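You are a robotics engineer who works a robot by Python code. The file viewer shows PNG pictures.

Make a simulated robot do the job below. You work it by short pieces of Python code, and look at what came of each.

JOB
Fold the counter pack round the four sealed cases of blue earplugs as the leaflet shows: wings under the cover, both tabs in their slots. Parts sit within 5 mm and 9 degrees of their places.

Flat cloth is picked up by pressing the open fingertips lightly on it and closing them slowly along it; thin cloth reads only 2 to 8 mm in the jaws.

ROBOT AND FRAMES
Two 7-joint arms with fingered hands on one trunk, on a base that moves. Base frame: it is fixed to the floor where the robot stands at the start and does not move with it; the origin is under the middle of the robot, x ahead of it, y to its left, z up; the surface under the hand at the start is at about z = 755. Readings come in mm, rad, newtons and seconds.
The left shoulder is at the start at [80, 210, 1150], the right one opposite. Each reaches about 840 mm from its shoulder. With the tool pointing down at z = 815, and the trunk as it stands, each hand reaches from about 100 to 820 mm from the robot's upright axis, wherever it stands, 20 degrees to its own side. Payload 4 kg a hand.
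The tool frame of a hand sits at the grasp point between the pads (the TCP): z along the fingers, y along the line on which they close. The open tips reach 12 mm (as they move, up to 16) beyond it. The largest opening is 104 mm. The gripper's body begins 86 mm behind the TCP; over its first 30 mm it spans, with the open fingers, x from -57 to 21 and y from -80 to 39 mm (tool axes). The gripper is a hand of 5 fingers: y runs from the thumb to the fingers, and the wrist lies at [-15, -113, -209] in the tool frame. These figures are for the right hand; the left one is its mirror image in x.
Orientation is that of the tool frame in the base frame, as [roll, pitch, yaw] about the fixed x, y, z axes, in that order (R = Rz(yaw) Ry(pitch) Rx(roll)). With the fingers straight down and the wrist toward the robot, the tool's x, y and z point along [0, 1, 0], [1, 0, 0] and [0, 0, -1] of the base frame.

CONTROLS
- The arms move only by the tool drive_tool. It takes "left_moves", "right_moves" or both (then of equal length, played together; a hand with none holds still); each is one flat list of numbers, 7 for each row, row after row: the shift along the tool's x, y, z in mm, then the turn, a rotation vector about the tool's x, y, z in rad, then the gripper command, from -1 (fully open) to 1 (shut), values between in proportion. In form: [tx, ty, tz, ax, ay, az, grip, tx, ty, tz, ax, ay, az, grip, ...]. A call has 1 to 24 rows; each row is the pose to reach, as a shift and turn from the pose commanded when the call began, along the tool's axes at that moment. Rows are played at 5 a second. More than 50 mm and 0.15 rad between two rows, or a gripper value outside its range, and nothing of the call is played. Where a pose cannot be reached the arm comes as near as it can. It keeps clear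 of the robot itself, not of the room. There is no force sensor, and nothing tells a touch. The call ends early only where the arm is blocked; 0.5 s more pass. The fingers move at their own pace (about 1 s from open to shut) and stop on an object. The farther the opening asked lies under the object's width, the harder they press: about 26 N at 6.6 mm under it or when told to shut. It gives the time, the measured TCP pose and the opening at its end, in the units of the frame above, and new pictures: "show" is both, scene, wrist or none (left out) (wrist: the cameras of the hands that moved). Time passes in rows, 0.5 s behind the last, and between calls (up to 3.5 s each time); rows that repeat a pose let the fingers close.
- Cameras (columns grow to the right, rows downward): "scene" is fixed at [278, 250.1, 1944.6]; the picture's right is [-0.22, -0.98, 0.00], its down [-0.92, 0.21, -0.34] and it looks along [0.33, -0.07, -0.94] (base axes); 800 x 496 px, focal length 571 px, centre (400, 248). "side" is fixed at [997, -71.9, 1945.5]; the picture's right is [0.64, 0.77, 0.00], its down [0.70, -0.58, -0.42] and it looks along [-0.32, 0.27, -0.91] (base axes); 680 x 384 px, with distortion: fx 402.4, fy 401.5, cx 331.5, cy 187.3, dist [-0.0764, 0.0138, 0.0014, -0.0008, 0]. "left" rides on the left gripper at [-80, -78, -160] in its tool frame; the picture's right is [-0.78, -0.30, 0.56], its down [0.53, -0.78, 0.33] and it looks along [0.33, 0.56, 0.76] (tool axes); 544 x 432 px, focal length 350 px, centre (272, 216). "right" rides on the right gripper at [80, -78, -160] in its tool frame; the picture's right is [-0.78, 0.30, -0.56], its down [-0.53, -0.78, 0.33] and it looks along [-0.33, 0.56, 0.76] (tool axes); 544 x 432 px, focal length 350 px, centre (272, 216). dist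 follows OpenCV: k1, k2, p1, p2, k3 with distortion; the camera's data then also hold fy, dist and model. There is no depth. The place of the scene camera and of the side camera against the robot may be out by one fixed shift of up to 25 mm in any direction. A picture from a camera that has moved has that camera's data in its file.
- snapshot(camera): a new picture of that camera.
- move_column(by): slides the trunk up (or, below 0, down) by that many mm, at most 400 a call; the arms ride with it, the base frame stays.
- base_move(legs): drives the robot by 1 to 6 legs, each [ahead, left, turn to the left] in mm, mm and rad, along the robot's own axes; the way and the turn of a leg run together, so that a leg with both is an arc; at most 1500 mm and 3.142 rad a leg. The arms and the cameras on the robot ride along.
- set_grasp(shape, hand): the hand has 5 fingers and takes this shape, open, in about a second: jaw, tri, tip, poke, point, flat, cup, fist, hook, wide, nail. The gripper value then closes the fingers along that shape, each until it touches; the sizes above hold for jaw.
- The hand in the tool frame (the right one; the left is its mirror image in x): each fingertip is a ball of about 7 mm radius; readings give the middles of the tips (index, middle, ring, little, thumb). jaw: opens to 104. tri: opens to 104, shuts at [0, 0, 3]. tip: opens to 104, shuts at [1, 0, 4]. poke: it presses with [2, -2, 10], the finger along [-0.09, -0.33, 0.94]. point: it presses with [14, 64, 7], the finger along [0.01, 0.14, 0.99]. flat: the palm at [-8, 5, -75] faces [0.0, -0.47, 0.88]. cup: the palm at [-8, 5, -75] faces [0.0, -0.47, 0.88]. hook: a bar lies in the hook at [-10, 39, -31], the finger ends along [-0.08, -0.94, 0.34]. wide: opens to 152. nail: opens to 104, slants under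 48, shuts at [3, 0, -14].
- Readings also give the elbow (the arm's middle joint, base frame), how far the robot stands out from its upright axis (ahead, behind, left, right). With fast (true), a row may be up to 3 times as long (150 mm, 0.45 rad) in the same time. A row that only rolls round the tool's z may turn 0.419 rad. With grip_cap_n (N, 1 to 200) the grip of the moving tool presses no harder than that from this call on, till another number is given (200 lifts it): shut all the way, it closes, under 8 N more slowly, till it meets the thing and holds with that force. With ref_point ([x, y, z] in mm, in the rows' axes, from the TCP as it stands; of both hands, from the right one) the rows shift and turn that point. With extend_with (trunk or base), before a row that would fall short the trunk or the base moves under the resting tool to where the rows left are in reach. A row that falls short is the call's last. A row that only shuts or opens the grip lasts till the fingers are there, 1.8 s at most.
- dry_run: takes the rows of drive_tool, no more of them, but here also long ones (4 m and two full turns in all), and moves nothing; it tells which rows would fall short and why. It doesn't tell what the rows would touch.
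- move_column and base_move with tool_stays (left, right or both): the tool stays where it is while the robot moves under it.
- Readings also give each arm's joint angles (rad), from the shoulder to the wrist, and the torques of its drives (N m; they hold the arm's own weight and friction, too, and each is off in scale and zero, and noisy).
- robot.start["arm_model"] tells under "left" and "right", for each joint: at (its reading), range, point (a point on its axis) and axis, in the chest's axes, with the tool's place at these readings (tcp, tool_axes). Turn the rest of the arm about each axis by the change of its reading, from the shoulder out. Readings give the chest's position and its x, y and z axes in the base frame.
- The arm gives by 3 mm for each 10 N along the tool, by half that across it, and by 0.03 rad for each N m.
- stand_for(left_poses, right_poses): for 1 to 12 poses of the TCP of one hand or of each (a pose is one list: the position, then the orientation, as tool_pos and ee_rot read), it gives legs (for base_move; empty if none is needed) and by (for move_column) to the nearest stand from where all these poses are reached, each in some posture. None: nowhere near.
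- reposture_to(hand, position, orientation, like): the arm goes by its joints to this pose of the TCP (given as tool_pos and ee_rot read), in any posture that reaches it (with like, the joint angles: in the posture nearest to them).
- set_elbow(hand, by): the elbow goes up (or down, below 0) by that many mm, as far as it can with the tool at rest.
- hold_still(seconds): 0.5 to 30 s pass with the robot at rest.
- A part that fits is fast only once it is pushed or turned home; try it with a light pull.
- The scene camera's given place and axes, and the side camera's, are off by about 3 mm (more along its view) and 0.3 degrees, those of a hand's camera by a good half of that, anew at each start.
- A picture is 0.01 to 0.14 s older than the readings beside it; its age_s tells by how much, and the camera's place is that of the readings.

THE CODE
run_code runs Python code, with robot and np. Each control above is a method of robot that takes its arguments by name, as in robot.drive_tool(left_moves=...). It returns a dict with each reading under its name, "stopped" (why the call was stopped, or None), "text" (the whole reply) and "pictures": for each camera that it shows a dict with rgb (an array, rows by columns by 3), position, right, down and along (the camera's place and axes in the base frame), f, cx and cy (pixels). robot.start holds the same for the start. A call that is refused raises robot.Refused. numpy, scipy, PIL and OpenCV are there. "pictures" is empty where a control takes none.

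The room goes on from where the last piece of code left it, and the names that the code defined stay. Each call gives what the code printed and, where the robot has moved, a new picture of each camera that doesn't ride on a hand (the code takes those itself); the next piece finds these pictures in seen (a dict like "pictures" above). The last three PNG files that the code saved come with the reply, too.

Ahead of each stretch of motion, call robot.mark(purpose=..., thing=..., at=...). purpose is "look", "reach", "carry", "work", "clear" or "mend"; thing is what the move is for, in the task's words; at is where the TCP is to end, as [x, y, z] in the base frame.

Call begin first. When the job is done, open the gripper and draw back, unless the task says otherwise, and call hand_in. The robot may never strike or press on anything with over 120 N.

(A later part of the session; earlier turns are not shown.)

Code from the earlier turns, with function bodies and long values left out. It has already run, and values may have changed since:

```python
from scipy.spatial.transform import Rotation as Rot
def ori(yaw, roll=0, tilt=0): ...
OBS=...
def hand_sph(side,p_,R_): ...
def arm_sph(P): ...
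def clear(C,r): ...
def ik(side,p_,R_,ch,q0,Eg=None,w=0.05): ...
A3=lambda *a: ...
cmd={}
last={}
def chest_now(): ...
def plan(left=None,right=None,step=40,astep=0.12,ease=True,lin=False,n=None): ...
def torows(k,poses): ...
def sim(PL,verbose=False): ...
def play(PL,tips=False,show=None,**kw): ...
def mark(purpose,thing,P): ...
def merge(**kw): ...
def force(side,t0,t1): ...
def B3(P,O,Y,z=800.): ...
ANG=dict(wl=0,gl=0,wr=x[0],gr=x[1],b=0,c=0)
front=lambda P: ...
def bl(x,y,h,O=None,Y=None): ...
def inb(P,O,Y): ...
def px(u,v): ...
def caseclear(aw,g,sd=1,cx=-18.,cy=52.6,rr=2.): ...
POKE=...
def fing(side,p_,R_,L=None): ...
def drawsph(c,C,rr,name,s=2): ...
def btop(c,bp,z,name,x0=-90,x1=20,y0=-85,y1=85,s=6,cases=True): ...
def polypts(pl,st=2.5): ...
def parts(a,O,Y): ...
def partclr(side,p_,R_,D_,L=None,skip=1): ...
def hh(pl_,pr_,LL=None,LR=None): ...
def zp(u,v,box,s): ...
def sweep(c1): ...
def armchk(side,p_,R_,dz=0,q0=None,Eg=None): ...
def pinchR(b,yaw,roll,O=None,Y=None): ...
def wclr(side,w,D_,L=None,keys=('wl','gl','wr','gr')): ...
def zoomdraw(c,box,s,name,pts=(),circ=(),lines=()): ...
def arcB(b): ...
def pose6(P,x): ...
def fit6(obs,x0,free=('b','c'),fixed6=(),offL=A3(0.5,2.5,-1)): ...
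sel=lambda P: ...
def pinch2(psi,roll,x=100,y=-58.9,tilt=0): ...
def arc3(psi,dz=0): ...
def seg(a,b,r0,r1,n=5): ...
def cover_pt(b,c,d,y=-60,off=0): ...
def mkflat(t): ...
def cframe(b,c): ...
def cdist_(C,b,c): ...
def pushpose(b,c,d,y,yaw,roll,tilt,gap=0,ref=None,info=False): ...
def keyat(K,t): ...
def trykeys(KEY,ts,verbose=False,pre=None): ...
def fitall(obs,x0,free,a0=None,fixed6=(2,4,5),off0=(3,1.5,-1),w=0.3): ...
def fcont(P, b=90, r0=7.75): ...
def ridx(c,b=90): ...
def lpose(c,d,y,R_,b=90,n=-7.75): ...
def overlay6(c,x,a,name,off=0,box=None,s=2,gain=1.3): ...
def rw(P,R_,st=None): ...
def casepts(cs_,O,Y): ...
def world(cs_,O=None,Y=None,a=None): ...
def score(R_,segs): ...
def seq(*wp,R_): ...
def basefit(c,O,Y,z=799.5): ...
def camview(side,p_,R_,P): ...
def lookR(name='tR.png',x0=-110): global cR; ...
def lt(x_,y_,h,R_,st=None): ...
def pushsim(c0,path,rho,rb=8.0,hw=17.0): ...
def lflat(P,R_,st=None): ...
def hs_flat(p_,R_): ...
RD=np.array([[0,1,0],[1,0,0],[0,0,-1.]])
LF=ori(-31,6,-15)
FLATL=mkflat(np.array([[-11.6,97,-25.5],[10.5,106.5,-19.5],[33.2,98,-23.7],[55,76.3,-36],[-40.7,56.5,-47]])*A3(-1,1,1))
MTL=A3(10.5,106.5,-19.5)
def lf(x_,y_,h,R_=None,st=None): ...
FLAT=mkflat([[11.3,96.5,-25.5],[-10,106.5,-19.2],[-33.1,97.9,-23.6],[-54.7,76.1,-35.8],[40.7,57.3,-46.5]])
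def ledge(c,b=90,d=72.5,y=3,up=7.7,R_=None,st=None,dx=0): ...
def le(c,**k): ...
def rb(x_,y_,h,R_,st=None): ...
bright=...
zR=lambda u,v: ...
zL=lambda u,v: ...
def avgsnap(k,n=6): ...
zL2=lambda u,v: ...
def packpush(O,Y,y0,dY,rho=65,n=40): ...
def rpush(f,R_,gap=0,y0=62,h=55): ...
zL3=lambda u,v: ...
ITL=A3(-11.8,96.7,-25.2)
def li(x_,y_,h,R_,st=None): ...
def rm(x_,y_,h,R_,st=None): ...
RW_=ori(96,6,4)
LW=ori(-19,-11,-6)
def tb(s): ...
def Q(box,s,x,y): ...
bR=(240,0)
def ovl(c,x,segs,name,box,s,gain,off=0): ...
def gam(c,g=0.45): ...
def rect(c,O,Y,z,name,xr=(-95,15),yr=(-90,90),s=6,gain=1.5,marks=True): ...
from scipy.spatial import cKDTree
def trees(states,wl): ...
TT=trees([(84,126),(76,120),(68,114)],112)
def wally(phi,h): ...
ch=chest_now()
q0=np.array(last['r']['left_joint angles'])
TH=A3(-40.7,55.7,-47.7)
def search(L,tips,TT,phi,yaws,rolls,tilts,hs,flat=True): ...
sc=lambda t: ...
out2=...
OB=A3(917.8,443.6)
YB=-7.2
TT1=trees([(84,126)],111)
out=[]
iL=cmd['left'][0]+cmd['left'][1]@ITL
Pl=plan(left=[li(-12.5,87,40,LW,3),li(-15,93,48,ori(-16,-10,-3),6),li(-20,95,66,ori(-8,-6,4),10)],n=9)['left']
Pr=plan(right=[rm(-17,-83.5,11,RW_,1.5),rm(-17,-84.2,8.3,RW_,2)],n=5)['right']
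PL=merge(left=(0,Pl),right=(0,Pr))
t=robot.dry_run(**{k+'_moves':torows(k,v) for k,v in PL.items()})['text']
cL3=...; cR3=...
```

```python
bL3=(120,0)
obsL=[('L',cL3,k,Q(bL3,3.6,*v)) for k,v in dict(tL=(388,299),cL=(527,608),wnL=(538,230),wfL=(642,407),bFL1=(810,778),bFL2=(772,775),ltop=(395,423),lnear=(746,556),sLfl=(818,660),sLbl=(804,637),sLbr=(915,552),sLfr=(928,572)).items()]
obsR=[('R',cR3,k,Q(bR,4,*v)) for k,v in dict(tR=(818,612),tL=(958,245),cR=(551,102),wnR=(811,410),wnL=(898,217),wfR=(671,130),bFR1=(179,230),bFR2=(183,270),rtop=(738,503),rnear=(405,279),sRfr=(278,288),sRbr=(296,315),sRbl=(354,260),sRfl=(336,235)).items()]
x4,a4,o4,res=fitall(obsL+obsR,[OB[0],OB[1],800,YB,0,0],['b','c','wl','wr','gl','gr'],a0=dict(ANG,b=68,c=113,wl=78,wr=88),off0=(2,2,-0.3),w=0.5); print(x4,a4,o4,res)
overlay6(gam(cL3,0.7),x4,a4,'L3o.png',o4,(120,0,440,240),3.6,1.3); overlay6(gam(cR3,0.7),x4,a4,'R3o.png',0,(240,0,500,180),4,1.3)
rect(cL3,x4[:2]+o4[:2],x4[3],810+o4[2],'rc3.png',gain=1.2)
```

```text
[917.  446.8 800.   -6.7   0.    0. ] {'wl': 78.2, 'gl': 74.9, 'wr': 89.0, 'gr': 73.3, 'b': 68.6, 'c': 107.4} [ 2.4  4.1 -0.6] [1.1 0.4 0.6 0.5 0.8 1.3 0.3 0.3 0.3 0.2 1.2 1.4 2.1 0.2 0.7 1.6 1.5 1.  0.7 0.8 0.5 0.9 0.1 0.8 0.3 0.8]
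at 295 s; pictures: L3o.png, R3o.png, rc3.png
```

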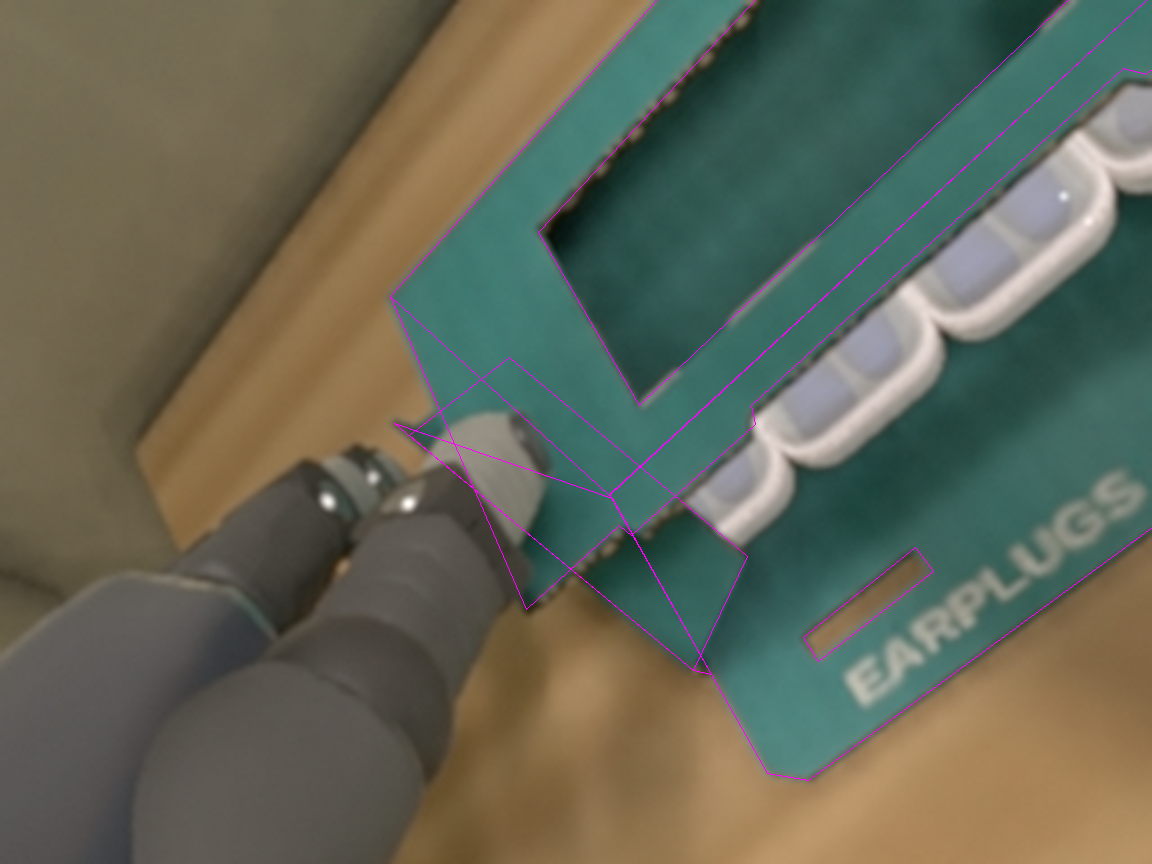

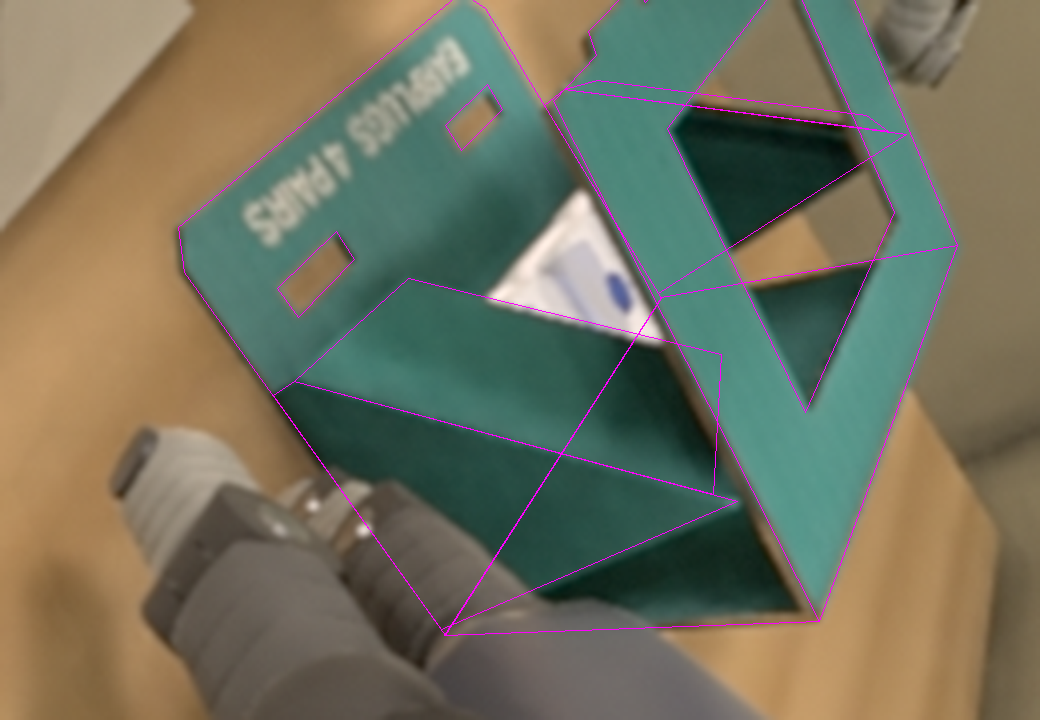

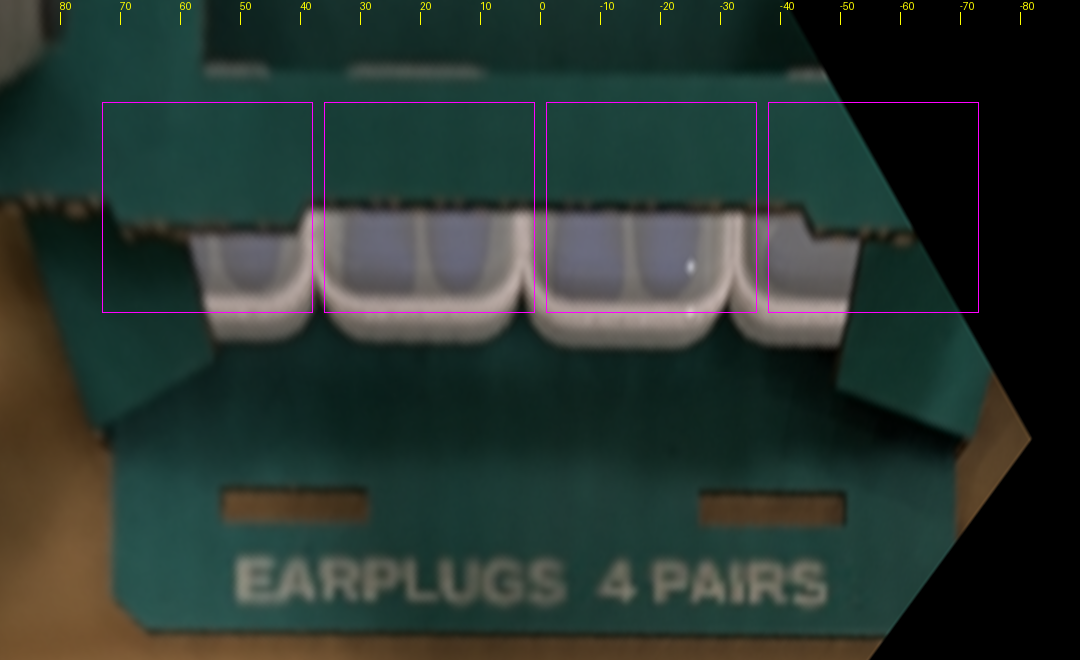

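```python
OB=A3(917.2,446.6); YB=-6.8; ANG.update(b=68.6,c=107.4,wl=78.2,gl=75,wr=89,gr=73.3)
TT1=trees([(68.6,107.4)],112); out=[]; ch=chest_now(); q0=np.array(last['r']['left_joint angles'])
for h,xx in ((30,-12),(33,-11),(28,-14)):
  for yaw in range(-34,-14,3):
    for roll in range(-20,-3,4):
      for tilt in range(-14,8,4):
        R_=ori(yaw,roll,tilt); p_=bl(xx,wally(112,h),h)-R_@ITL
        C,rr=fing('left',p_,R_,FLATL); d=TT1['cov'].query(C)[0]-rr-0.75
        dw=(TT1['wall'].query(C[2:])[0]-rr[2:]-0.75).min()
        hc=min(clear(*hs_flat(bl(xx-8,97,h)-R_@ITL,R_)),clear(*hs_flat(p_,R_)))
        q,e,P=ik('left',p_,R_,ch,q0); ac=clear(*arm_sph(P))
        out.append((h,xx,yaw,roll,tilt,round(float(d.min()),1),int(d.argmin()),round(float(dw),1),round(float((C[:,2]-rr-799).min()),1),hc[:2],ac[:2],round(e),np.round(q,2).tolist()))
for hh_ in ((30,-12),(33,-11),(28,-14)):
    o_=[t for t in out if t[:2]==hh_]; o_.sort(key=lambda t:-min(t[5]*6,t[9][0]))
    for t in o_[:5]: print('  ',t)
```

```text
(30, -12, -25, -20, -10, 6.2, 10, 3.2, 24.4, (36, 'K'), (68, 'wallL'), 0, [-0.2, -0.02, 0.26, 0.9, 1.38, -0.49, -2.23])
   (30, -12, -25, -20, -14, 9.9, 14, 3.0, 23.6, (35, 'wallL'), (64, 'wallL'), 0, [-0.19, 0.0, 0.3, 0.81, 1.58, -0.55, -2.46])
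   (30, -12, -22, -16, -14, 9.6, 10, 2.9, 24.4, (34, 'K'), (64, 'wallL'), 0, [-0.19, -0.0, 0.29, 0.82, 1.53, -0.55, -2.33])
   (30, -12, -22, -16, -10, 5.4, 10, 3.1, 24.4, (31, 'K'), (68, 'wallL'), 0, [-0.2, -0.03, 0.26, 0.91, 1.32, -0.49, -2.1])
   (30, -12, -19, -12, -14, 9.1, 10, 2.7, 24.4, (30, 'K'), (65, 'wallL'), 0, [-0.19, -0.0, 0.29, 0.83, 1.49, -0.55, -2.22])
   (33, -11, -25, -20, -14, 6.9, 10, 3.0, 26.6, (35, 'wallL'), (65, 'wallL'), 0, [-0.18, -0.0, 0.29, 0.83, 1.57, -0.54, -2.44])
   (33, -11, -22, -16, -14, 6.2, 10, 2.9, 27.4, (33, 'K'), (66, 'wallL'), 0, [-0.18, -0.01, 0.28, 0.84, 1.52, -0.54, -2.31])
   (33, -11, -19, -12, -14, 5.7, 10, 2.8, 27.4, (29, 'K'), (66, 'wallL'), 0, [-0.18, -0.01, 0.27, 0.85, 1.48, -0.54, -2.19])
   (33, -11, -16, -8, -14, 5.4, 10, 2.6, 26.9, (26, 'K'), (66, 'wallL'), 0, [-0.19, -0.01, 0.27, 0.85, 1.44, -0.55, -2.09])
   (33, -11, -28, -20, -10, 4.3, 10, 3.8, 27.4, (27, 'wallL'), (57, 'wallL'), 0, [-0.19, 0.0, 0.29, 0.89, 1.32, -0.56, -2.24])
   (28, -14, -25, -20, -10, 8.8, 10, 3.2, 22.4, (37, 'K'), (67, 'wallL'), 0, [-0.19, -0.02, 0.26, 0.89, 1.39, -0.49, -2.25])
   (28, -14, -25, -20, -14, 11.2, 14, 3.0, 21.6, (35, 'wallL'), (63, 'wallL'), 0, [-0.19, 0.01, 0.31, 0.8, 1.59, -0.56, -2.48])
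   (28, -14, -22, -16, -14, 11.8, 14, 2.9, 22.4, (35, 'K'), (63, 'wallL'), 0, [-0.18, 0.0, 0.3, 0.81, 1.54, -0.55, -2.35])
   (28, -14, -28, -20, -6, 6.3, 10, 4.0, 22.4, (32, 'wallL'), (60, 'wallL'), 0, [-0.21, -0.01, 0.28, 0.95, 1.14, -0.53, -2.06])
   (28, -14, -25, -16, -6, 5.4, 10, 3.9, 22.4, (32, 'wallL'), (60, 'wallL'), 0, [-0.21, -0.01, 0.28, 0.95, 1.08, -0.54, -1.92])
at 295 s; pictures: none, as the robot has not moved
```

```python
LW2=ori(-24,-17,-8)
wp=[li(-30,100,62,ori(-14,-11,0),12),li(-36,103,46,ori(-20,-15,-4),12),li(-30,101,32,ori(-23,-17,-7),12),li(-14,93,30,LW2,10),li(-12,88,30,LW2,5),li(-12,73,30,LW2,3.2)]
Pl=plan(left=wp)['left']; D_=parts(ANG,OB,YB)
for w in Pl:
    C,rr=fing('left',*w[:2],FLATL)
    print(np.round(np.r_[inb(C[0],OB,YB),C[0,2]-800]),np.round(np.r_[inb(C[54],OB,YB),C[54,2]-800]),partclr('left',w[0],w[1],D_,FLATL,0),clear(*hs_flat(*w[:2]))[:2])
sim({'left':Pl}); print(robot.dry_run(left_moves=torows('left',Pl))['text'][:30])
```

```text
[-23.  96.  66.] [-64.  66.  85.] {'c': (12, 54)} (25, 'K')
[-28.  99.  64.] [-71.  71.  81.] {'c': (9, 54)} (35, 'K')
[-31. 101.  60.] [-76.  75.  74.] {'c': (6, 54)} (44, 'K')
[-34. 103.  52.] [-81.  79.  64.] {'c': (8, 54)} (47, 'wallL')
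[-36. 103.  43.] [-84.  80.  52.] {} (41, 'wallL')
[-31. 101.  33.] [-81.  80.  40.] {'wl': (13, 0), 'gl': (14, 0)} (37, 'wallL')
[-21.  98.  31.] [-71.  77.  38.] {'wl': (9, 0), 'gl': (10, 0)} (37, 'wallL')
[-13.  92.  30.] [-63.  72.  37.] {'wl': (4, 0), 'gl': (5, 1)} (42, 'wallL')
[-12.  87.  30.] [-62.  67.  37.] {'wl': (-1, 0), 'gl': (0, 2), 'cases': (15, 0)} (47, 'wallL')
[-12.  83.  30.] [-62.  63.  37.] {'wl': (-5, 0), 'gl': (-4, 2), 'c': (14, 10), 'cases': (12, 0)} (48, 'K')
[-12.  80.  30.] [-62.  59.  37.] {'wl': (-7, 2), 'gl': (-7, 2), 'c': (11, 10), 'cases': (10, 0)} (45, 'K')
[-12.  77.  30.] [-62.  56.  37.] {'wl': (-5, 2), 'gl': (-6, 2), 'c': (8, 10), 'cases': (8, 0)} (42, 'K')
[-12.  75.  30.] [-62.  54.  37.] {'wl': (-3, 2), 'gl': (-5, 2), 'b': (14, 14), 'c': (7, 10), 'cases': (7, 0)} (40, 'K')
[-12.  73.  30.] [-62.  53.  37.] {'wl': (-1, 2), 'gl': (-5, 3), 'b': (12, 14), 'c': (6, 10), 'cases': (7, 0)} (38, 'K')
sim left 14 rows arm (39, 'wallL', 13, 5) hand (25, 'K', 8, 0) err 0.0 elbow [ 476.6  456.9 1148.9] [-0.27, -0.02, 0.33, 0.93, 1.2, -0.51, -2.03]
every row is in reach
left fin
at 295 s; pictures: scene, side
```

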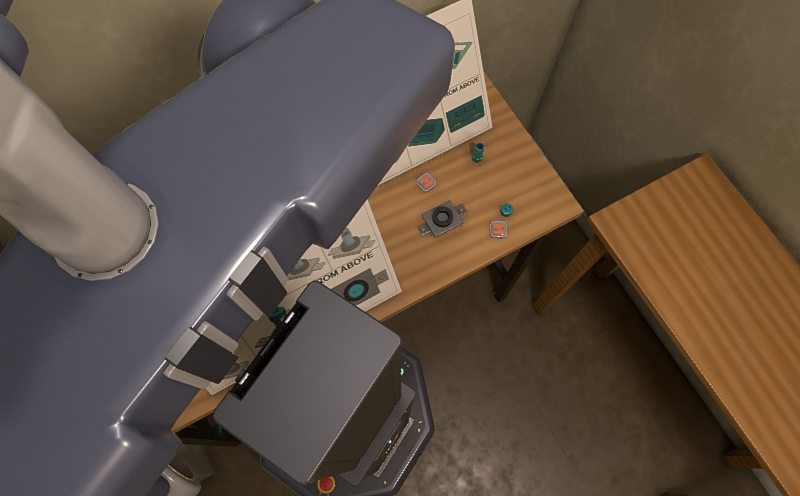

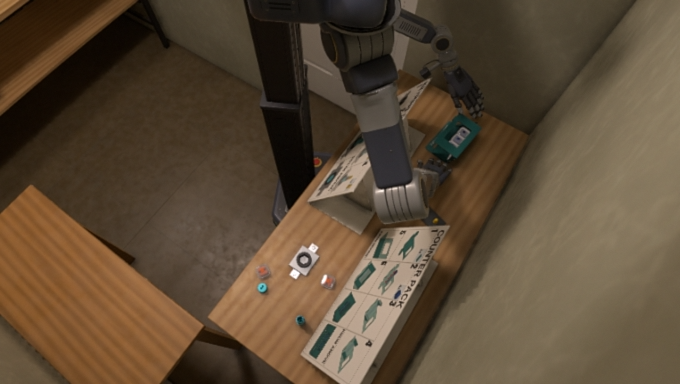

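```python
Pr=plan(right=[rm(-17,-83.6,7.8,RW_,1.2)],n=5)['right']
PL=merge(left=(0,Pl),right=(2,Pr))
t=robot.dry_run(**{k+'_moves':torows(k,v) for k,v in PL.items()})['text']; print(t[:30])
tq0={s:np.array(last['r'][s+'_joint torques']) for s in ('left','right')}
if t.startswith('every'):
    mark('mend','left side wall of the counter pack',Pl[-1][0])
    r=play(PL)
    print(tb('left'),tb('right'))
    cL4=avgsnap('left'); cR4=avgsnap('right')
    overlay6(gam(cL4,0.7),x4,dict(a4,wl=108),'L4o.png',o4,(120,0,440,240),3.6,1.3); overlay6(gam(cR4,0.7),x4,dict(a4,wl=108),'R4o.png',0,(240,0,500,180),4,1.3)
```

```text
every row is in reach
left fin
["left joints allow a turn about the tool's z of: [2.618, -0.349]", "right joints allow a turn about the tool's z of: [0.0, -2.967]"]
t 298.2 chest [ 529.2  246.6 1448.4] hd 28.2
left [836.4 576.2 796.8] dev [-0.3  0.9  0.7] [-0.1  0.   0.1] gap 96.2 elbow [ 473.7  456.7 1149.6] clr (64, 'wallL', 13) (39, 'K', 8) q [-0.28, -0.02, 0.34, 0.94, 1.2, -0.5, -2.02]
right [893.6 255.6 795.1] dev [-0.2 -2.1 -0. ] [-0.   0.  -0.2] gap 0.0 elbow [ 890.5  -22.5 1254. ] clr (62, 'C', 13) (53, 'K', 8) q [1.01, 0.8, -2.54, 1.14, 2.0, -0.04, -1.43]
[[-13.4, 76.4, 27.4], [2.8, 93.9, 33.2], [0.0, 114.5, 42.4], [-17.4, 139.3, 57.6], [-62.5, 53.3, 37.2]] [[-36.3, -100.8, 11.8], [-15.7, -86.3, 8.6], [7.1, -88.6, 15.1], [31.3, -104.4, 31.0], [-58.2, -143.7, 33.0]]
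at 298 s; pictures: scene, side, L4o.png, R4o.png
```

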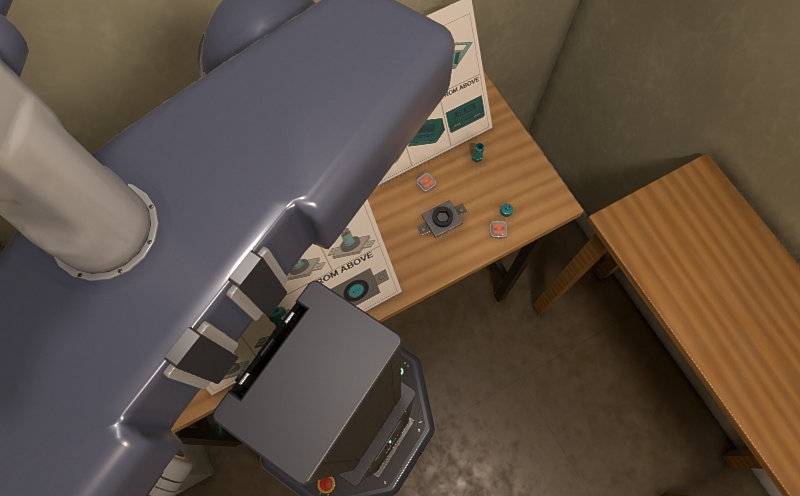

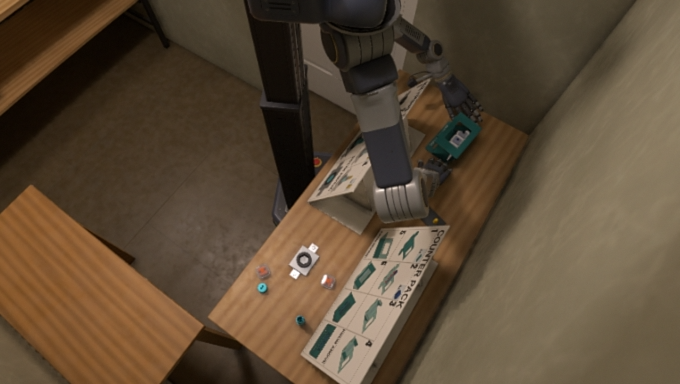

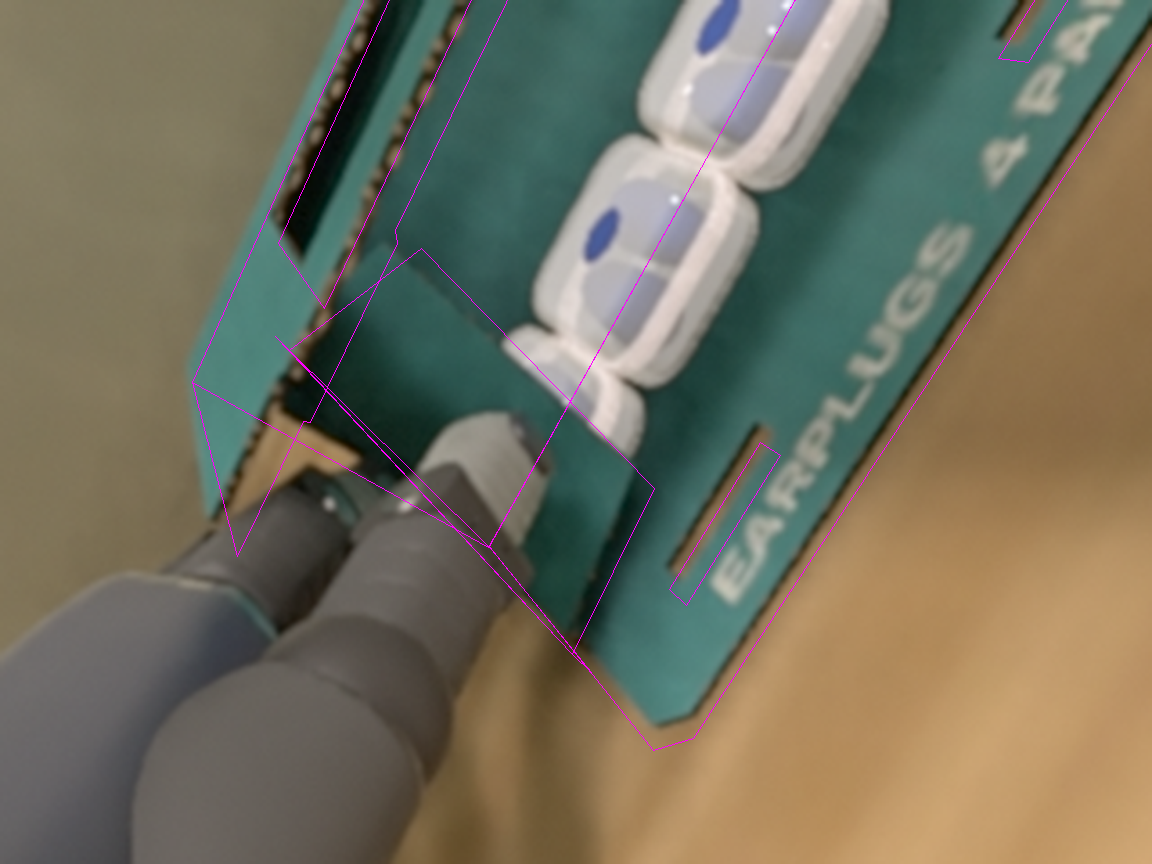

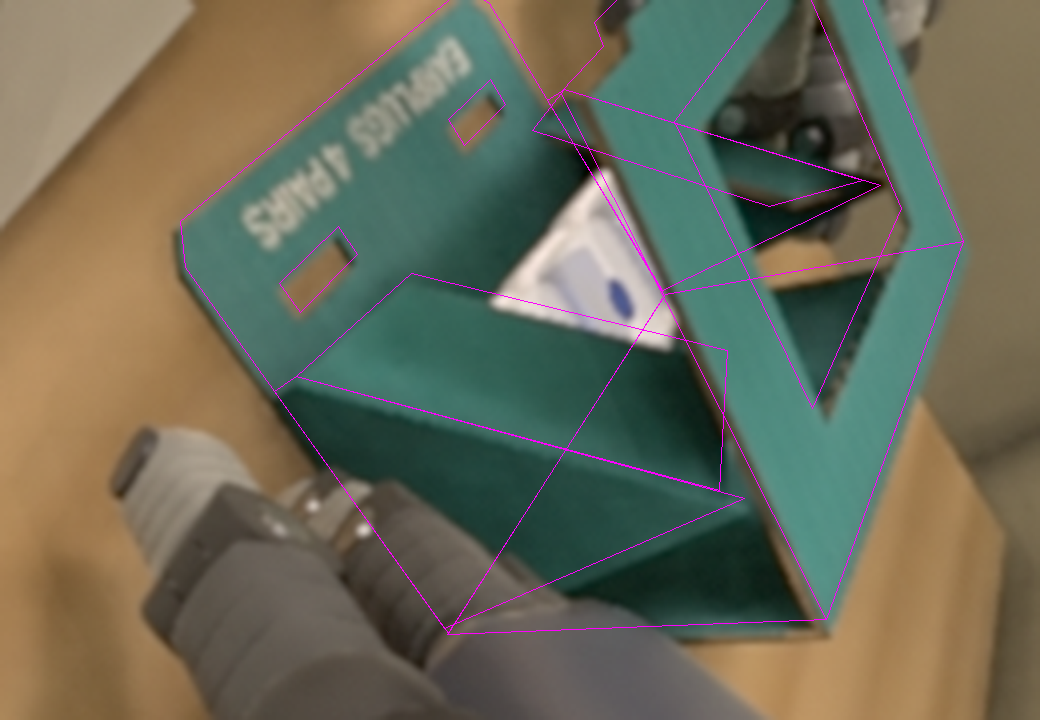

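```python
bright(gam(cL4,0.5),'L4.png',(170,20,350,220),5,1.2); bright(gam(cR4,0.5),'R4.png',(380,0,490,110),9,1.2)
print(force('left',tq0['left'],r['left_joint torques']),force('right',tq0['right'],r['right_joint torques']))
```

```text
[ 1.   1.3 -0.4] [-0.6 -0.5  0.7]
at 298 s; pictures: L4.png, R4.png
```

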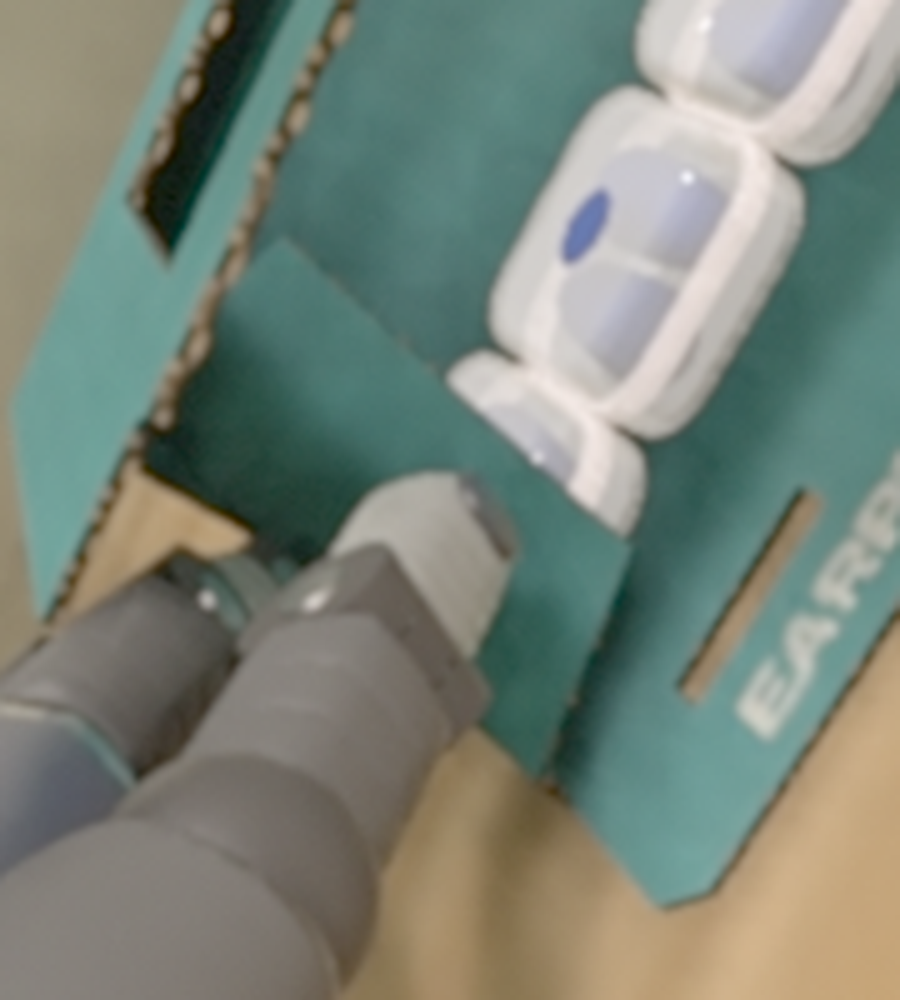

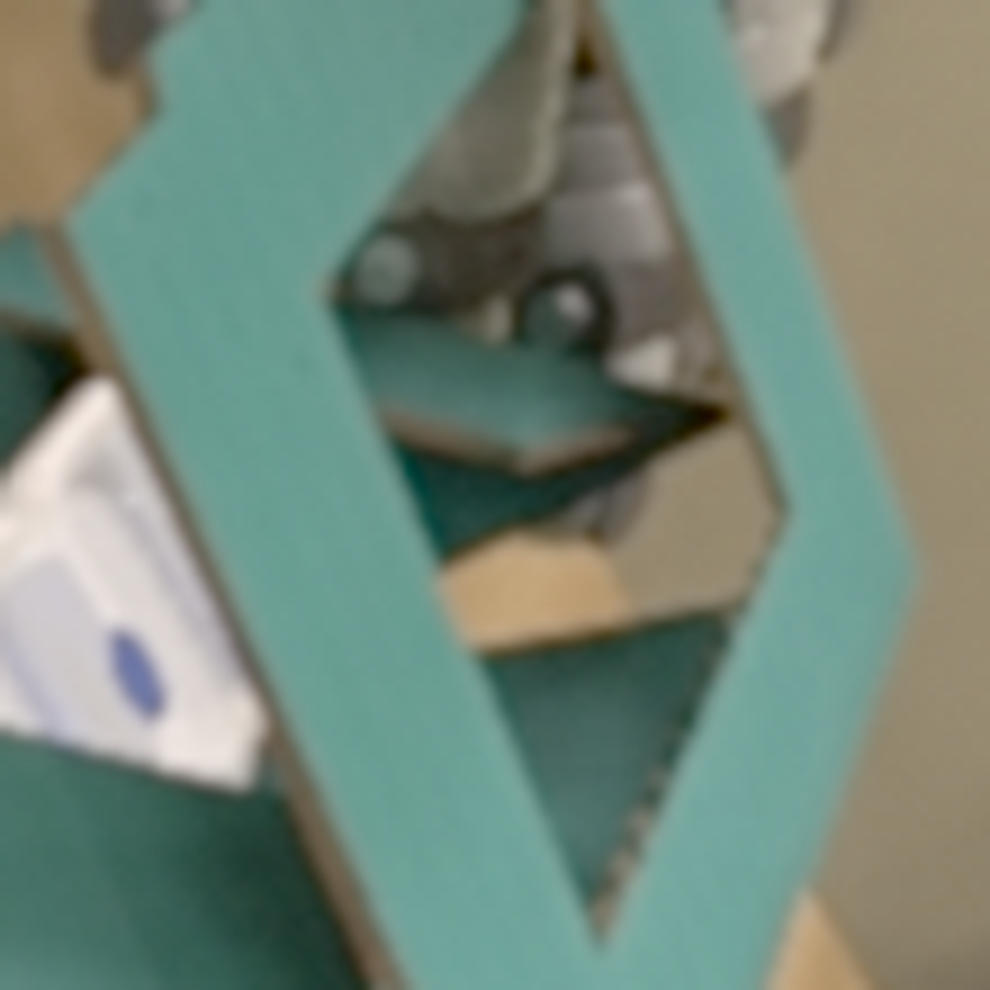

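```python
b5=(170,20); b6=(380,0)
obsL=[('L',cL4,k,Q(b5,5,*v)) for k,v in dict(tL=(11,405),cL=(40,618),bFL1=(714,892),bFL2=(664,908),ltip=(284,235),lnear=(632,545),sLfl=(696,706),sLbl=(679,688),sLbr=(806,484),sLfr=(824,497)).items()]
obsR=[('R',cR4,k,Q(b6,9,*v)) for k,v in dict(tL=(922,568),cR=(66,222),wnR=(600,950),wnL=(790,512),wfR=(324,292),ltop=(728,408),ltip=(527,458)).items()]+[('R',cR4,k,Q(bR,4,*v)) for k,v in dict(tR=(829,632),bFR1=(176,234),bFR2=(180,275),rtop=(738,508),sRfr=(278,292),sRbr=(296,319),sRbl=(354,263),sRfl=(336,238)).items()]
x5,a5,o5,res=fitall(obsL+obsR,[OB[0],OB[1],800,YB,0,0],['b','c','wl','wr','gl'],a0=dict(ANG,wl=102),off0=(2,3,-0.3),w=0.5); print(x5,a5,o5,res)
rect(cL4,x5[:2]+o5[:2],x5[3],810+o5[2],'rc4.png',gain=1.2)
overlay6(gam(cR4,0.5),x5,a5,'R4o.png',0,(380,0,490,110),9,1.2)
```

```text
[917.8 444.6 800.   -6.7   0.    0. ] {'wl': 102.1, 'gl': 77.2, 'wr': 89.3, 'gr': 73.3, 'b': 67.5, 'c': 105.8} [2.9 3.4 0.9] [1.1 0.9 0.7 1.8 0.7 0.6 1.2 0.5 0.7 1.6 1.5 0.5 1.9 2.  1.9 2.5 1.1 1.4 0.9 1.  1.7 0.3 1.1 0.5 0.7]
at 298 s; pictures: rc4.png, R4o.png
```

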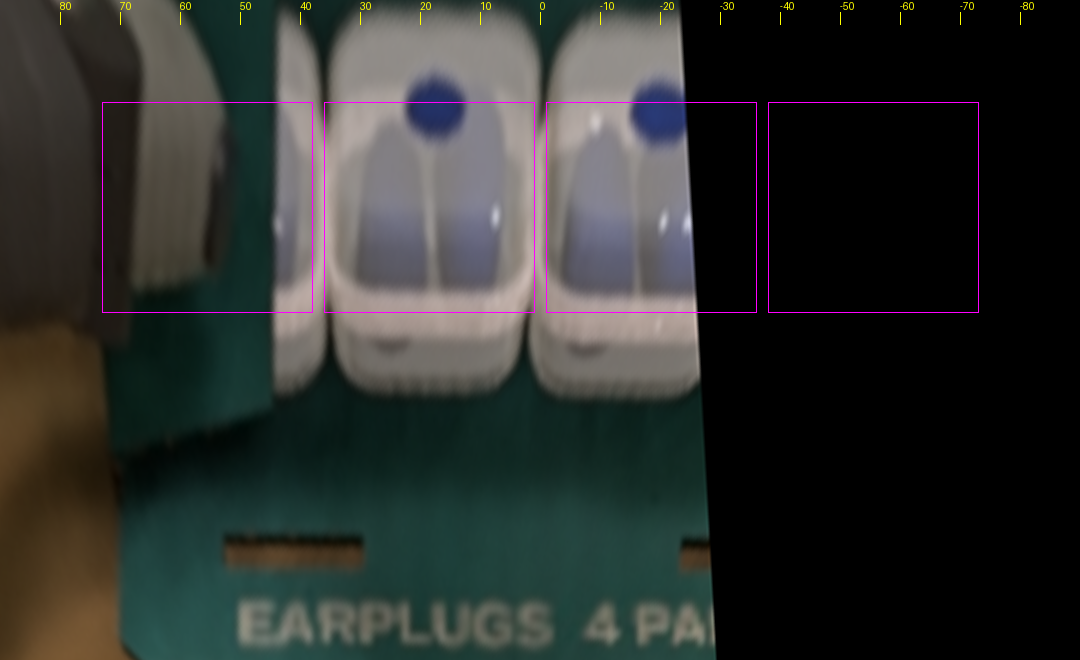

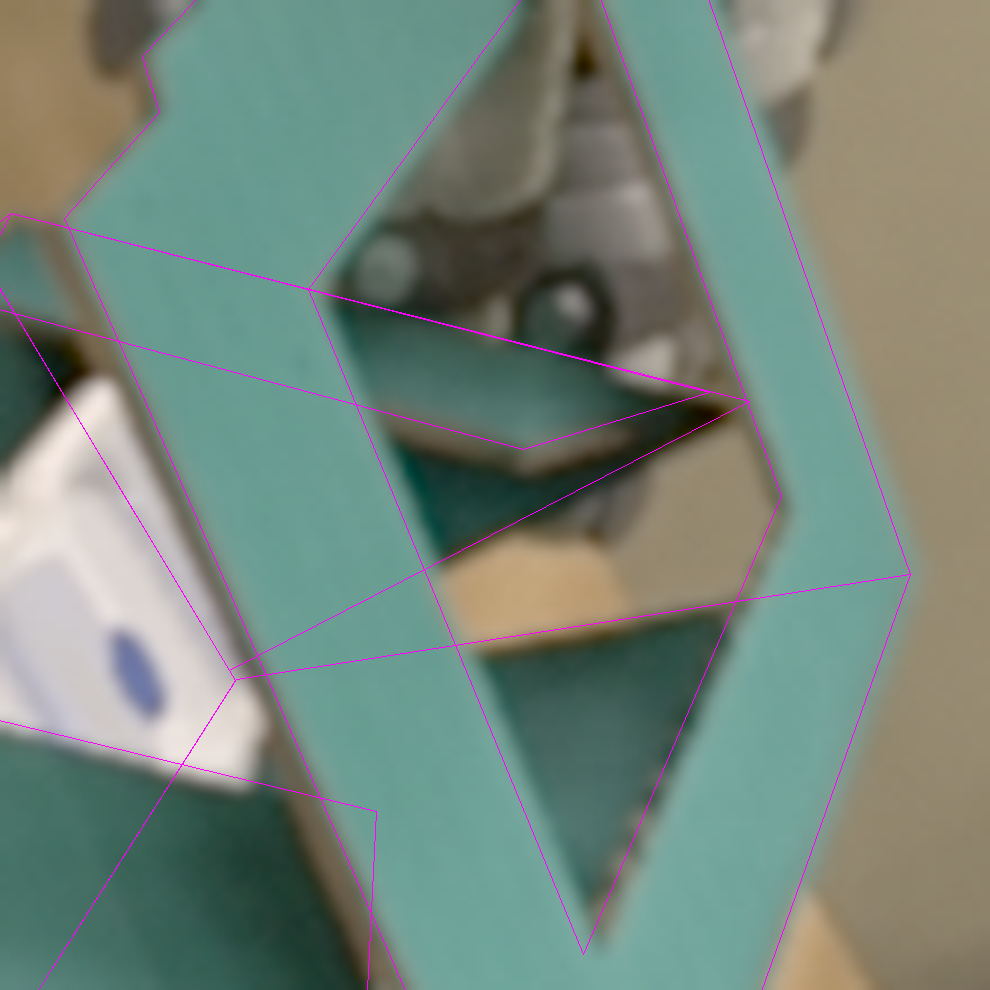

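```python
Pl=plan(left=[li(-12,67,30.5,LW2,1.8)])['left']; sim({'left':Pl})
t=robot.dry_run(left_moves=torows('left',Pl))['text']; print(t[:30])
if t.startswith('every'):
    mark('mend','left side wall of the counter pack',Pl[-1][0])
    r=play({'left':Pl})
    print(tb('left'),tb('right'),force('left',tq0['left'],r['left_joint torques']))
    cL5=avgsnap('left'); cR5=avgsnap('right')
    overlay6(gam(cL5,0.5),x5,dict(a5,wl=112),'L5o.png',o5,(170,20,350,220),5,1.2); overlay6(gam(cR5,0.6),x5,dict(a5,wl=112),'R5o.png',0,(270,0,490,170),5,1.2)
```

```text
sim left 4 rows arm (64, 'wallL', 13, 0) hand (32, 'K', 8, 3) err 0.0 elbow [ 472.3  456.8 1149.3] [-0.29, -0.03, 0.32, 0.95, 1.21, -0.49, -2.01]
every row is in reach
left fin
["left joints allow a turn about the tool's z of: [2.793, -0.349]"]
t 299.5 chest [ 529.1  246.7 1448.4] hd 28.2
left [835.6 570.1 796.1] dev [-0.4  0.7 -0.5] [-0.1  0.1  0.1] gap 0.0 elbow [ 468.7  460.6 1150.7] clr (71, 'wallL', 13) (33, 'K', 8) q [-0.29, -0.04, 0.32, 0.95, 1.21, -0.48, -2.0]
[[-12.8, 68.0, 28.5], [2.9, 87.8, 32.3], [0.0, 108.4, 41.5], [-17.4, 133.2, 56.8], [-62.4, 47.1, 36.4]] [[-36.2, -100.9, 11.9], [-15.3, -86.9, 7.7], [7.2, -88.7, 15.2], [31.4, -104.6, 31.1], [-58.2, -143.8, 33.1]] [ 1.4  1.9 -1.4]
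at 300 s; pictures: scene, side, L5o.png, R5o.png
```

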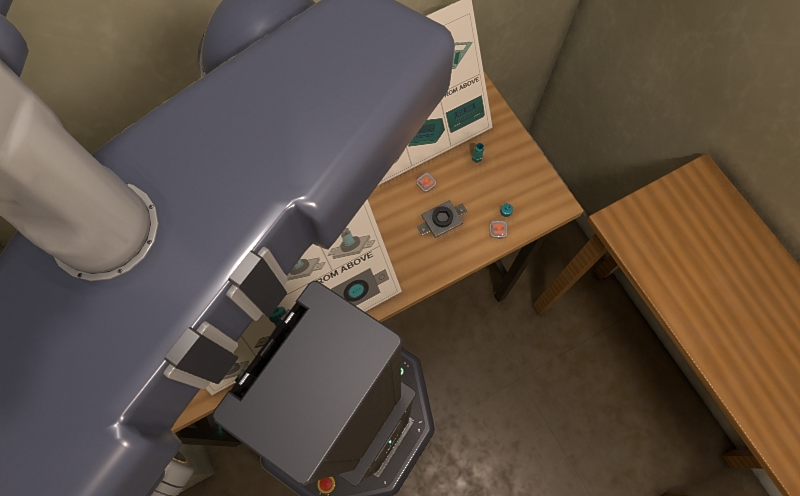

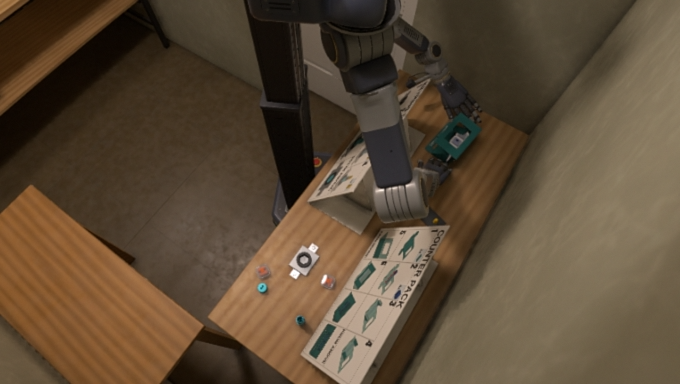

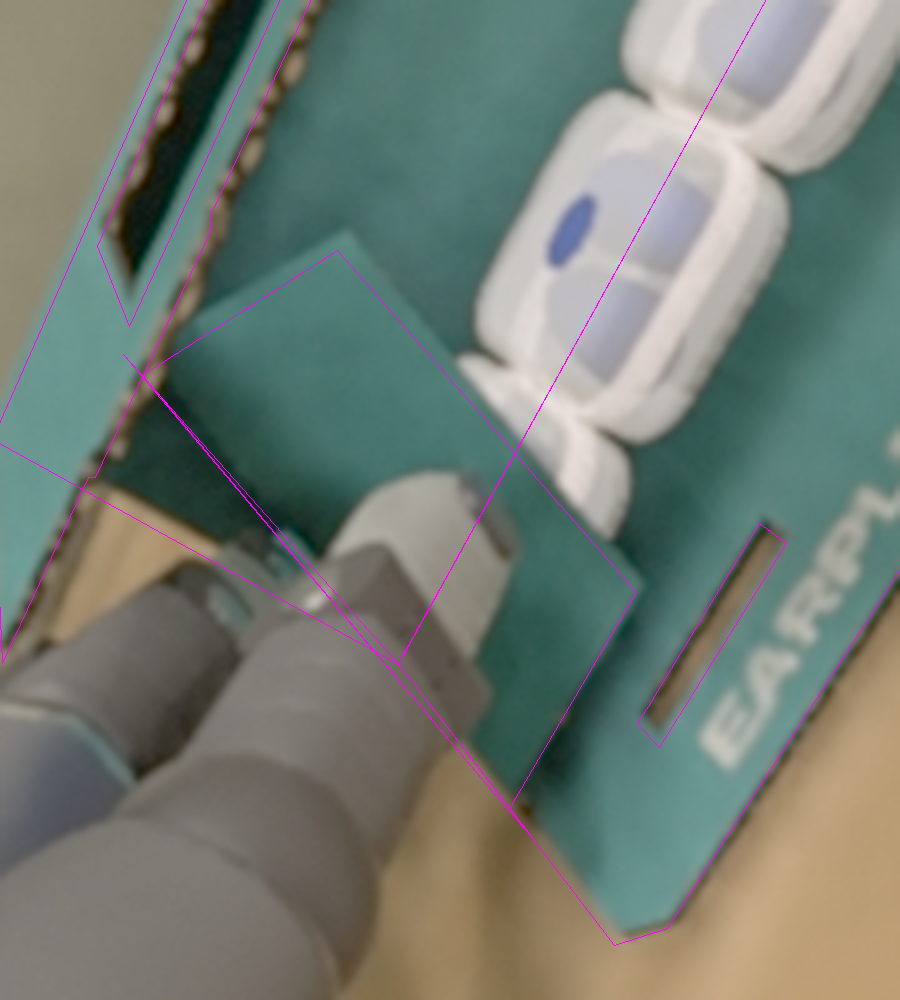

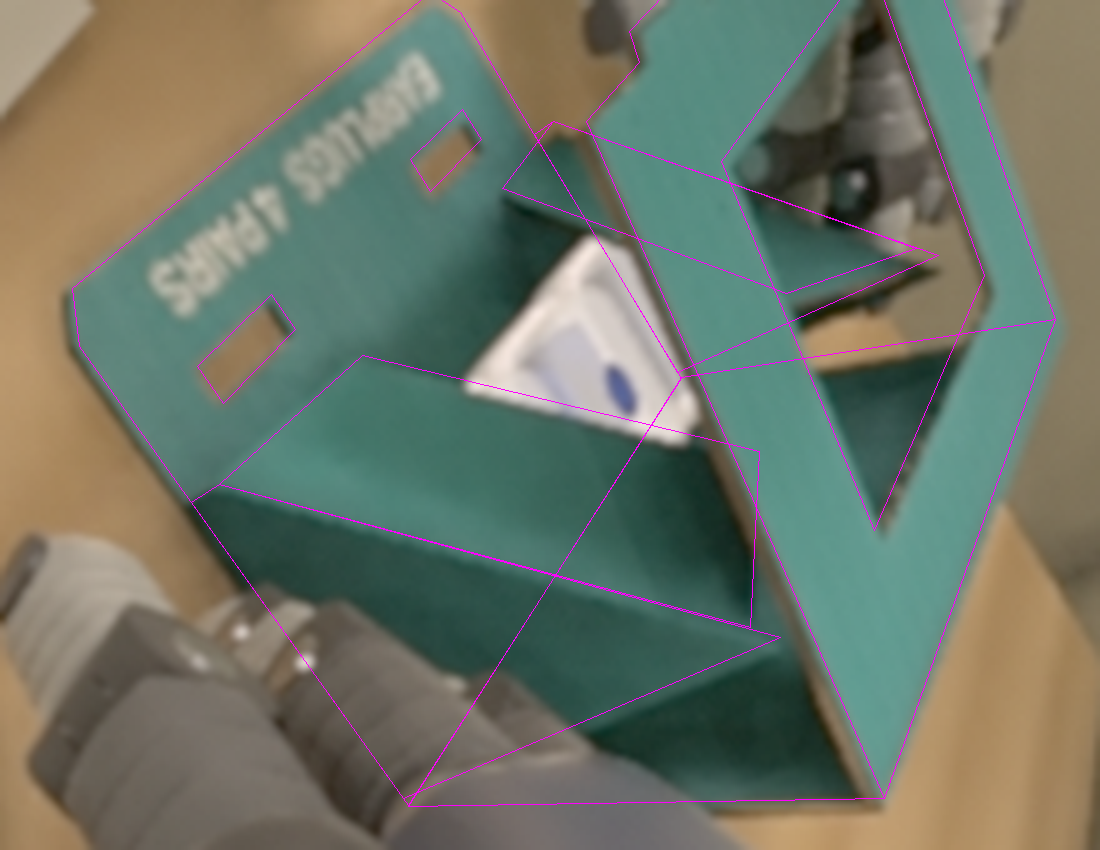

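```python
OB=A3(917.8,443.8); YB=-6.7; ANG.update(b=67.5,c=105.5,wl=89,gl=76,wr=89,gr=73.3)
print(np.degrees(Rot.from_matrix(LF@RD.T).as_euler('xyz')))
def casepts(ys,x0=-18.6):
    P=[]
    for y in ys:
        for a_ in np.linspace(0,2*np.pi,72,endpoint=False):
            cx,cy=np.cos(a_),np.sin(a_)
            q=A3(np.sign(cx)*9.35+8*cx,np.sign(cy)*9.35+8*cy)
            for z in (2,6,10,14,17): P.append((x0+q[0],y+q[1],z))
        for t_ in np.linspace(-9.35,9.35,10):
            for z in (2,6,10,14,17): P+=[(x0-17.35,y+t_,z),(x0+17.35,y+t_,z),(x0+t_,y+17.35,z),(x0+t_,y-17.35,z)]
        P+=[(x0+i,y+j,17) for i in range(-14,15,4) for j in range(-14,15,4)]
    return B3(np.array(P),OB,YB,800)
D_=parts(ANG,OB,YB); Tall=cKDTree(np.vstack([D_[k] for k in ('wl','gl','wr','gr','b','c')])); Tc=cKDTree(casepts((49.3,14.6,-20.1,-54.8)))
RTL=A3(32.1,98.2,-23.9); ch=chest_now(); q0=np.array(last['r']['left_joint angles']); out=[]
for nm,tip,i0 in (('idx',ITL,0),('mid',MTL,14),('ring',RTL,28)):
  for yaw in range(-64,-10,5):
    for roll in range(-15,31,5):
      for tilt in range(-20,31,5):
        R_=ori(yaw,roll,tilt); p_=bl(-41,-2.7,10.5)-R_@tip
        C,rr=fing('left',p_,R_,FLATL)
        dt=(C[:,2]-rr-800); dt[i0]=9; dt=dt.min()
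        if dt<2: continue
        dk=np.delete(Tc.query(C)[0]-rr,[i0,i0+1]).min(); da=(Tall.query(C)[0]-rr-0.75).min()
        if dk<2 or da<3: continue
        hc=clear(*hs_flat(p_,R_))
        if hc[0]<8: continue
        q,e,P=ik('left',p_,R_,ch,q0); ac=clear(*arm_sph(P))
        out.append((nm,yaw,roll,tilt,round(float(dt),1),round(float(dk),1),round(float(da),1),hc,ac[:2],round(e),hh((p_,R_),cmd['right'],FLATL,FLAT)[0],round(np.degrees(Rot.from_matrix(R_@LW2.T).magnitude())),np.round(q,2).tolist()))
out.sort(key=lambda t:-min(t[4]*6,t[5]*6,t[6]*6,t[7][0],t[8][0],28)+0.1*t[11]); print(len(out))
for t in out[:20]: print(t)
```

```text
[ -6. -15. -31.]
30
('ring', -39, 10, -15, 4.7, 3.1, 3.5, (35, 'wallL', 0), (36, 'wallL'), 0, 48, 34, [-0.04, 0.18, 0.33, 0.54, 1.03, -1.09, -2.11])
('ring', -39, 10, -20, 3.5, 3.1, 3.8, (28, 'wallL', 0), (30, 'wallL'), 0, 48, 36, [0.1, 0.28, 0.29, 0.3, 1.08, -1.12, -2.31])
('ring', -39, 15, -5, 5.6, 3.0, 3.4, (38, 'wallL', 0), (40, 'wallL'), 0, 48, 37, [-0.15, 0.14, 0.31, 0.76, 0.84, -1.12, -1.72])
('ring', -39, 15, 0, 4.8, 3.0, 4.6, (46, 'K', 8), (49, 'wallL'), 0, 48, 37, [-0.21, 0.11, 0.3, 0.86, 0.75, -1.11, -1.56])
('ring', -39, 10, -10, 4.4, 2.9, 4.0, (42, 'wallL', 0), (44, 'wallL'), 0, 48, 33, [-0.14, 0.12, 0.34, 0.7, 0.96, -1.06, -1.93])
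('ring', -39, 10, -5, 3.6, 2.8, 5.3, (46, 'K', 8), (52, 'wallL'), 0, 48, 32, [-0.21, 0.08, 0.33, 0.83, 0.88, -1.04, -1.76])
('ring', -39, 10, 0, 2.9, 2.8, 6.5, (38, 'K', 8), (62, 'wallL'), 0, 48, 33, [-0.27, 0.05, 0.31, 0.92, 0.78, -1.03, -1.59])
('ring', -39, 15, 5, 4.1, 2.8, 5.8, (36, 'K', 8), (60, 'wallL'), 0, 48, 38, [-0.26, 0.1, 0.28, 0.94, 0.66, -1.12, -1.41])
('ring', -39, 15, 10, 3.4, 2.7, 4.1, (24, 'K', 8), (71, 'wallL'), 0, 48, 39, [-0.3, 0.1, 0.26, 1.0, 0.56, -1.14, -1.27])
('ring', -39, 5, -10, 2.5, 2.5, 6.0, (43, 'K', 8), (56, 'wallL'), 0, 47, 29, [-0.21, 0.06, 0.35, 0.76, 1.03, -0.98, -1.98])
('ring', -44, 5, -10, 2.5, 3.3, 3.6, (39, 'wallL', 0), (40, 'wallL'), 0, 49, 32, [-0.12, 0.13, 0.33, 0.69, 0.95, -1.05, -2.04])
('ring', -39, 5, -20, 4.0, 2.5, 4.9, (41, 'wallL', 0), (42, 'wallL'), 0, 48, 32, [0.02, 0.21, 0.35, 0.39, 1.14, -1.07, -2.36])
('ring', -39, 5, -15, 3.2, 2.4, 5.1, (47, 'K', 8), (49, 'wallL'), 0, 47, 30, [-0.12, 0.12, 0.36, 0.61, 1.1, -1.02, -2.16])
('ring', -39, 20, 5, 6.0, 2.5, 4.0, (45, 'K', 8), (47, 'wallL'), 0, 48, 42, [-0.21, 0.15, 0.27, 0.87, 0.65, -1.2, -1.4])
('ring', -39, 20, 10, 5.3, 2.5, 4.5, (33, 'K', 8), (59, 'wallL'), 0, 48, 43, [-0.25, 0.15, 0.25, 0.93, 0.56, -1.22, -1.26])
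('ring', -44, 10, -5, 3.6, 2.3, 3.1, (37, 'wallL', 0), (38, 'wallL'), 0, 49, 35, [-0.14, 0.14, 0.3, 0.76, 0.82, -1.11, -1.82])
('ring', -44, 0, -20, 2.2, 3.8, 3.4, (36, 'wallL', 0), (37, 'wallL'), 0, 48, 32, [0.05, 0.24, 0.33, 0.35, 1.13, -1.07, -2.47])
('ring', -39, 10, 5, 2.2, 2.9, 6.3, (28, 'K', 8), (73, 'wallL'), 0, 48, 34, [-0.31, 0.04, 0.28, 1.0, 0.66, -1.04, -1.42])
('mid', -19, 0, -10, 5.6, 2.2, 3.9, (11, 'K', 8), (60, 'K'), 0, 56, 17, [-0.33, -0.17, 0.16, 0.96, 1.43, -0.49, -1.88])
('mid', -14, 10, -10, 2.2, 3.5, 5.8, (12, 'K', 8), (68, 'K'), 0, 56, 27, [-0.32, -0.15, 0.21, 0.92, 1.4, -0.6, -1.72])
at 300 s; pictures: none, as the robot has not moved
```

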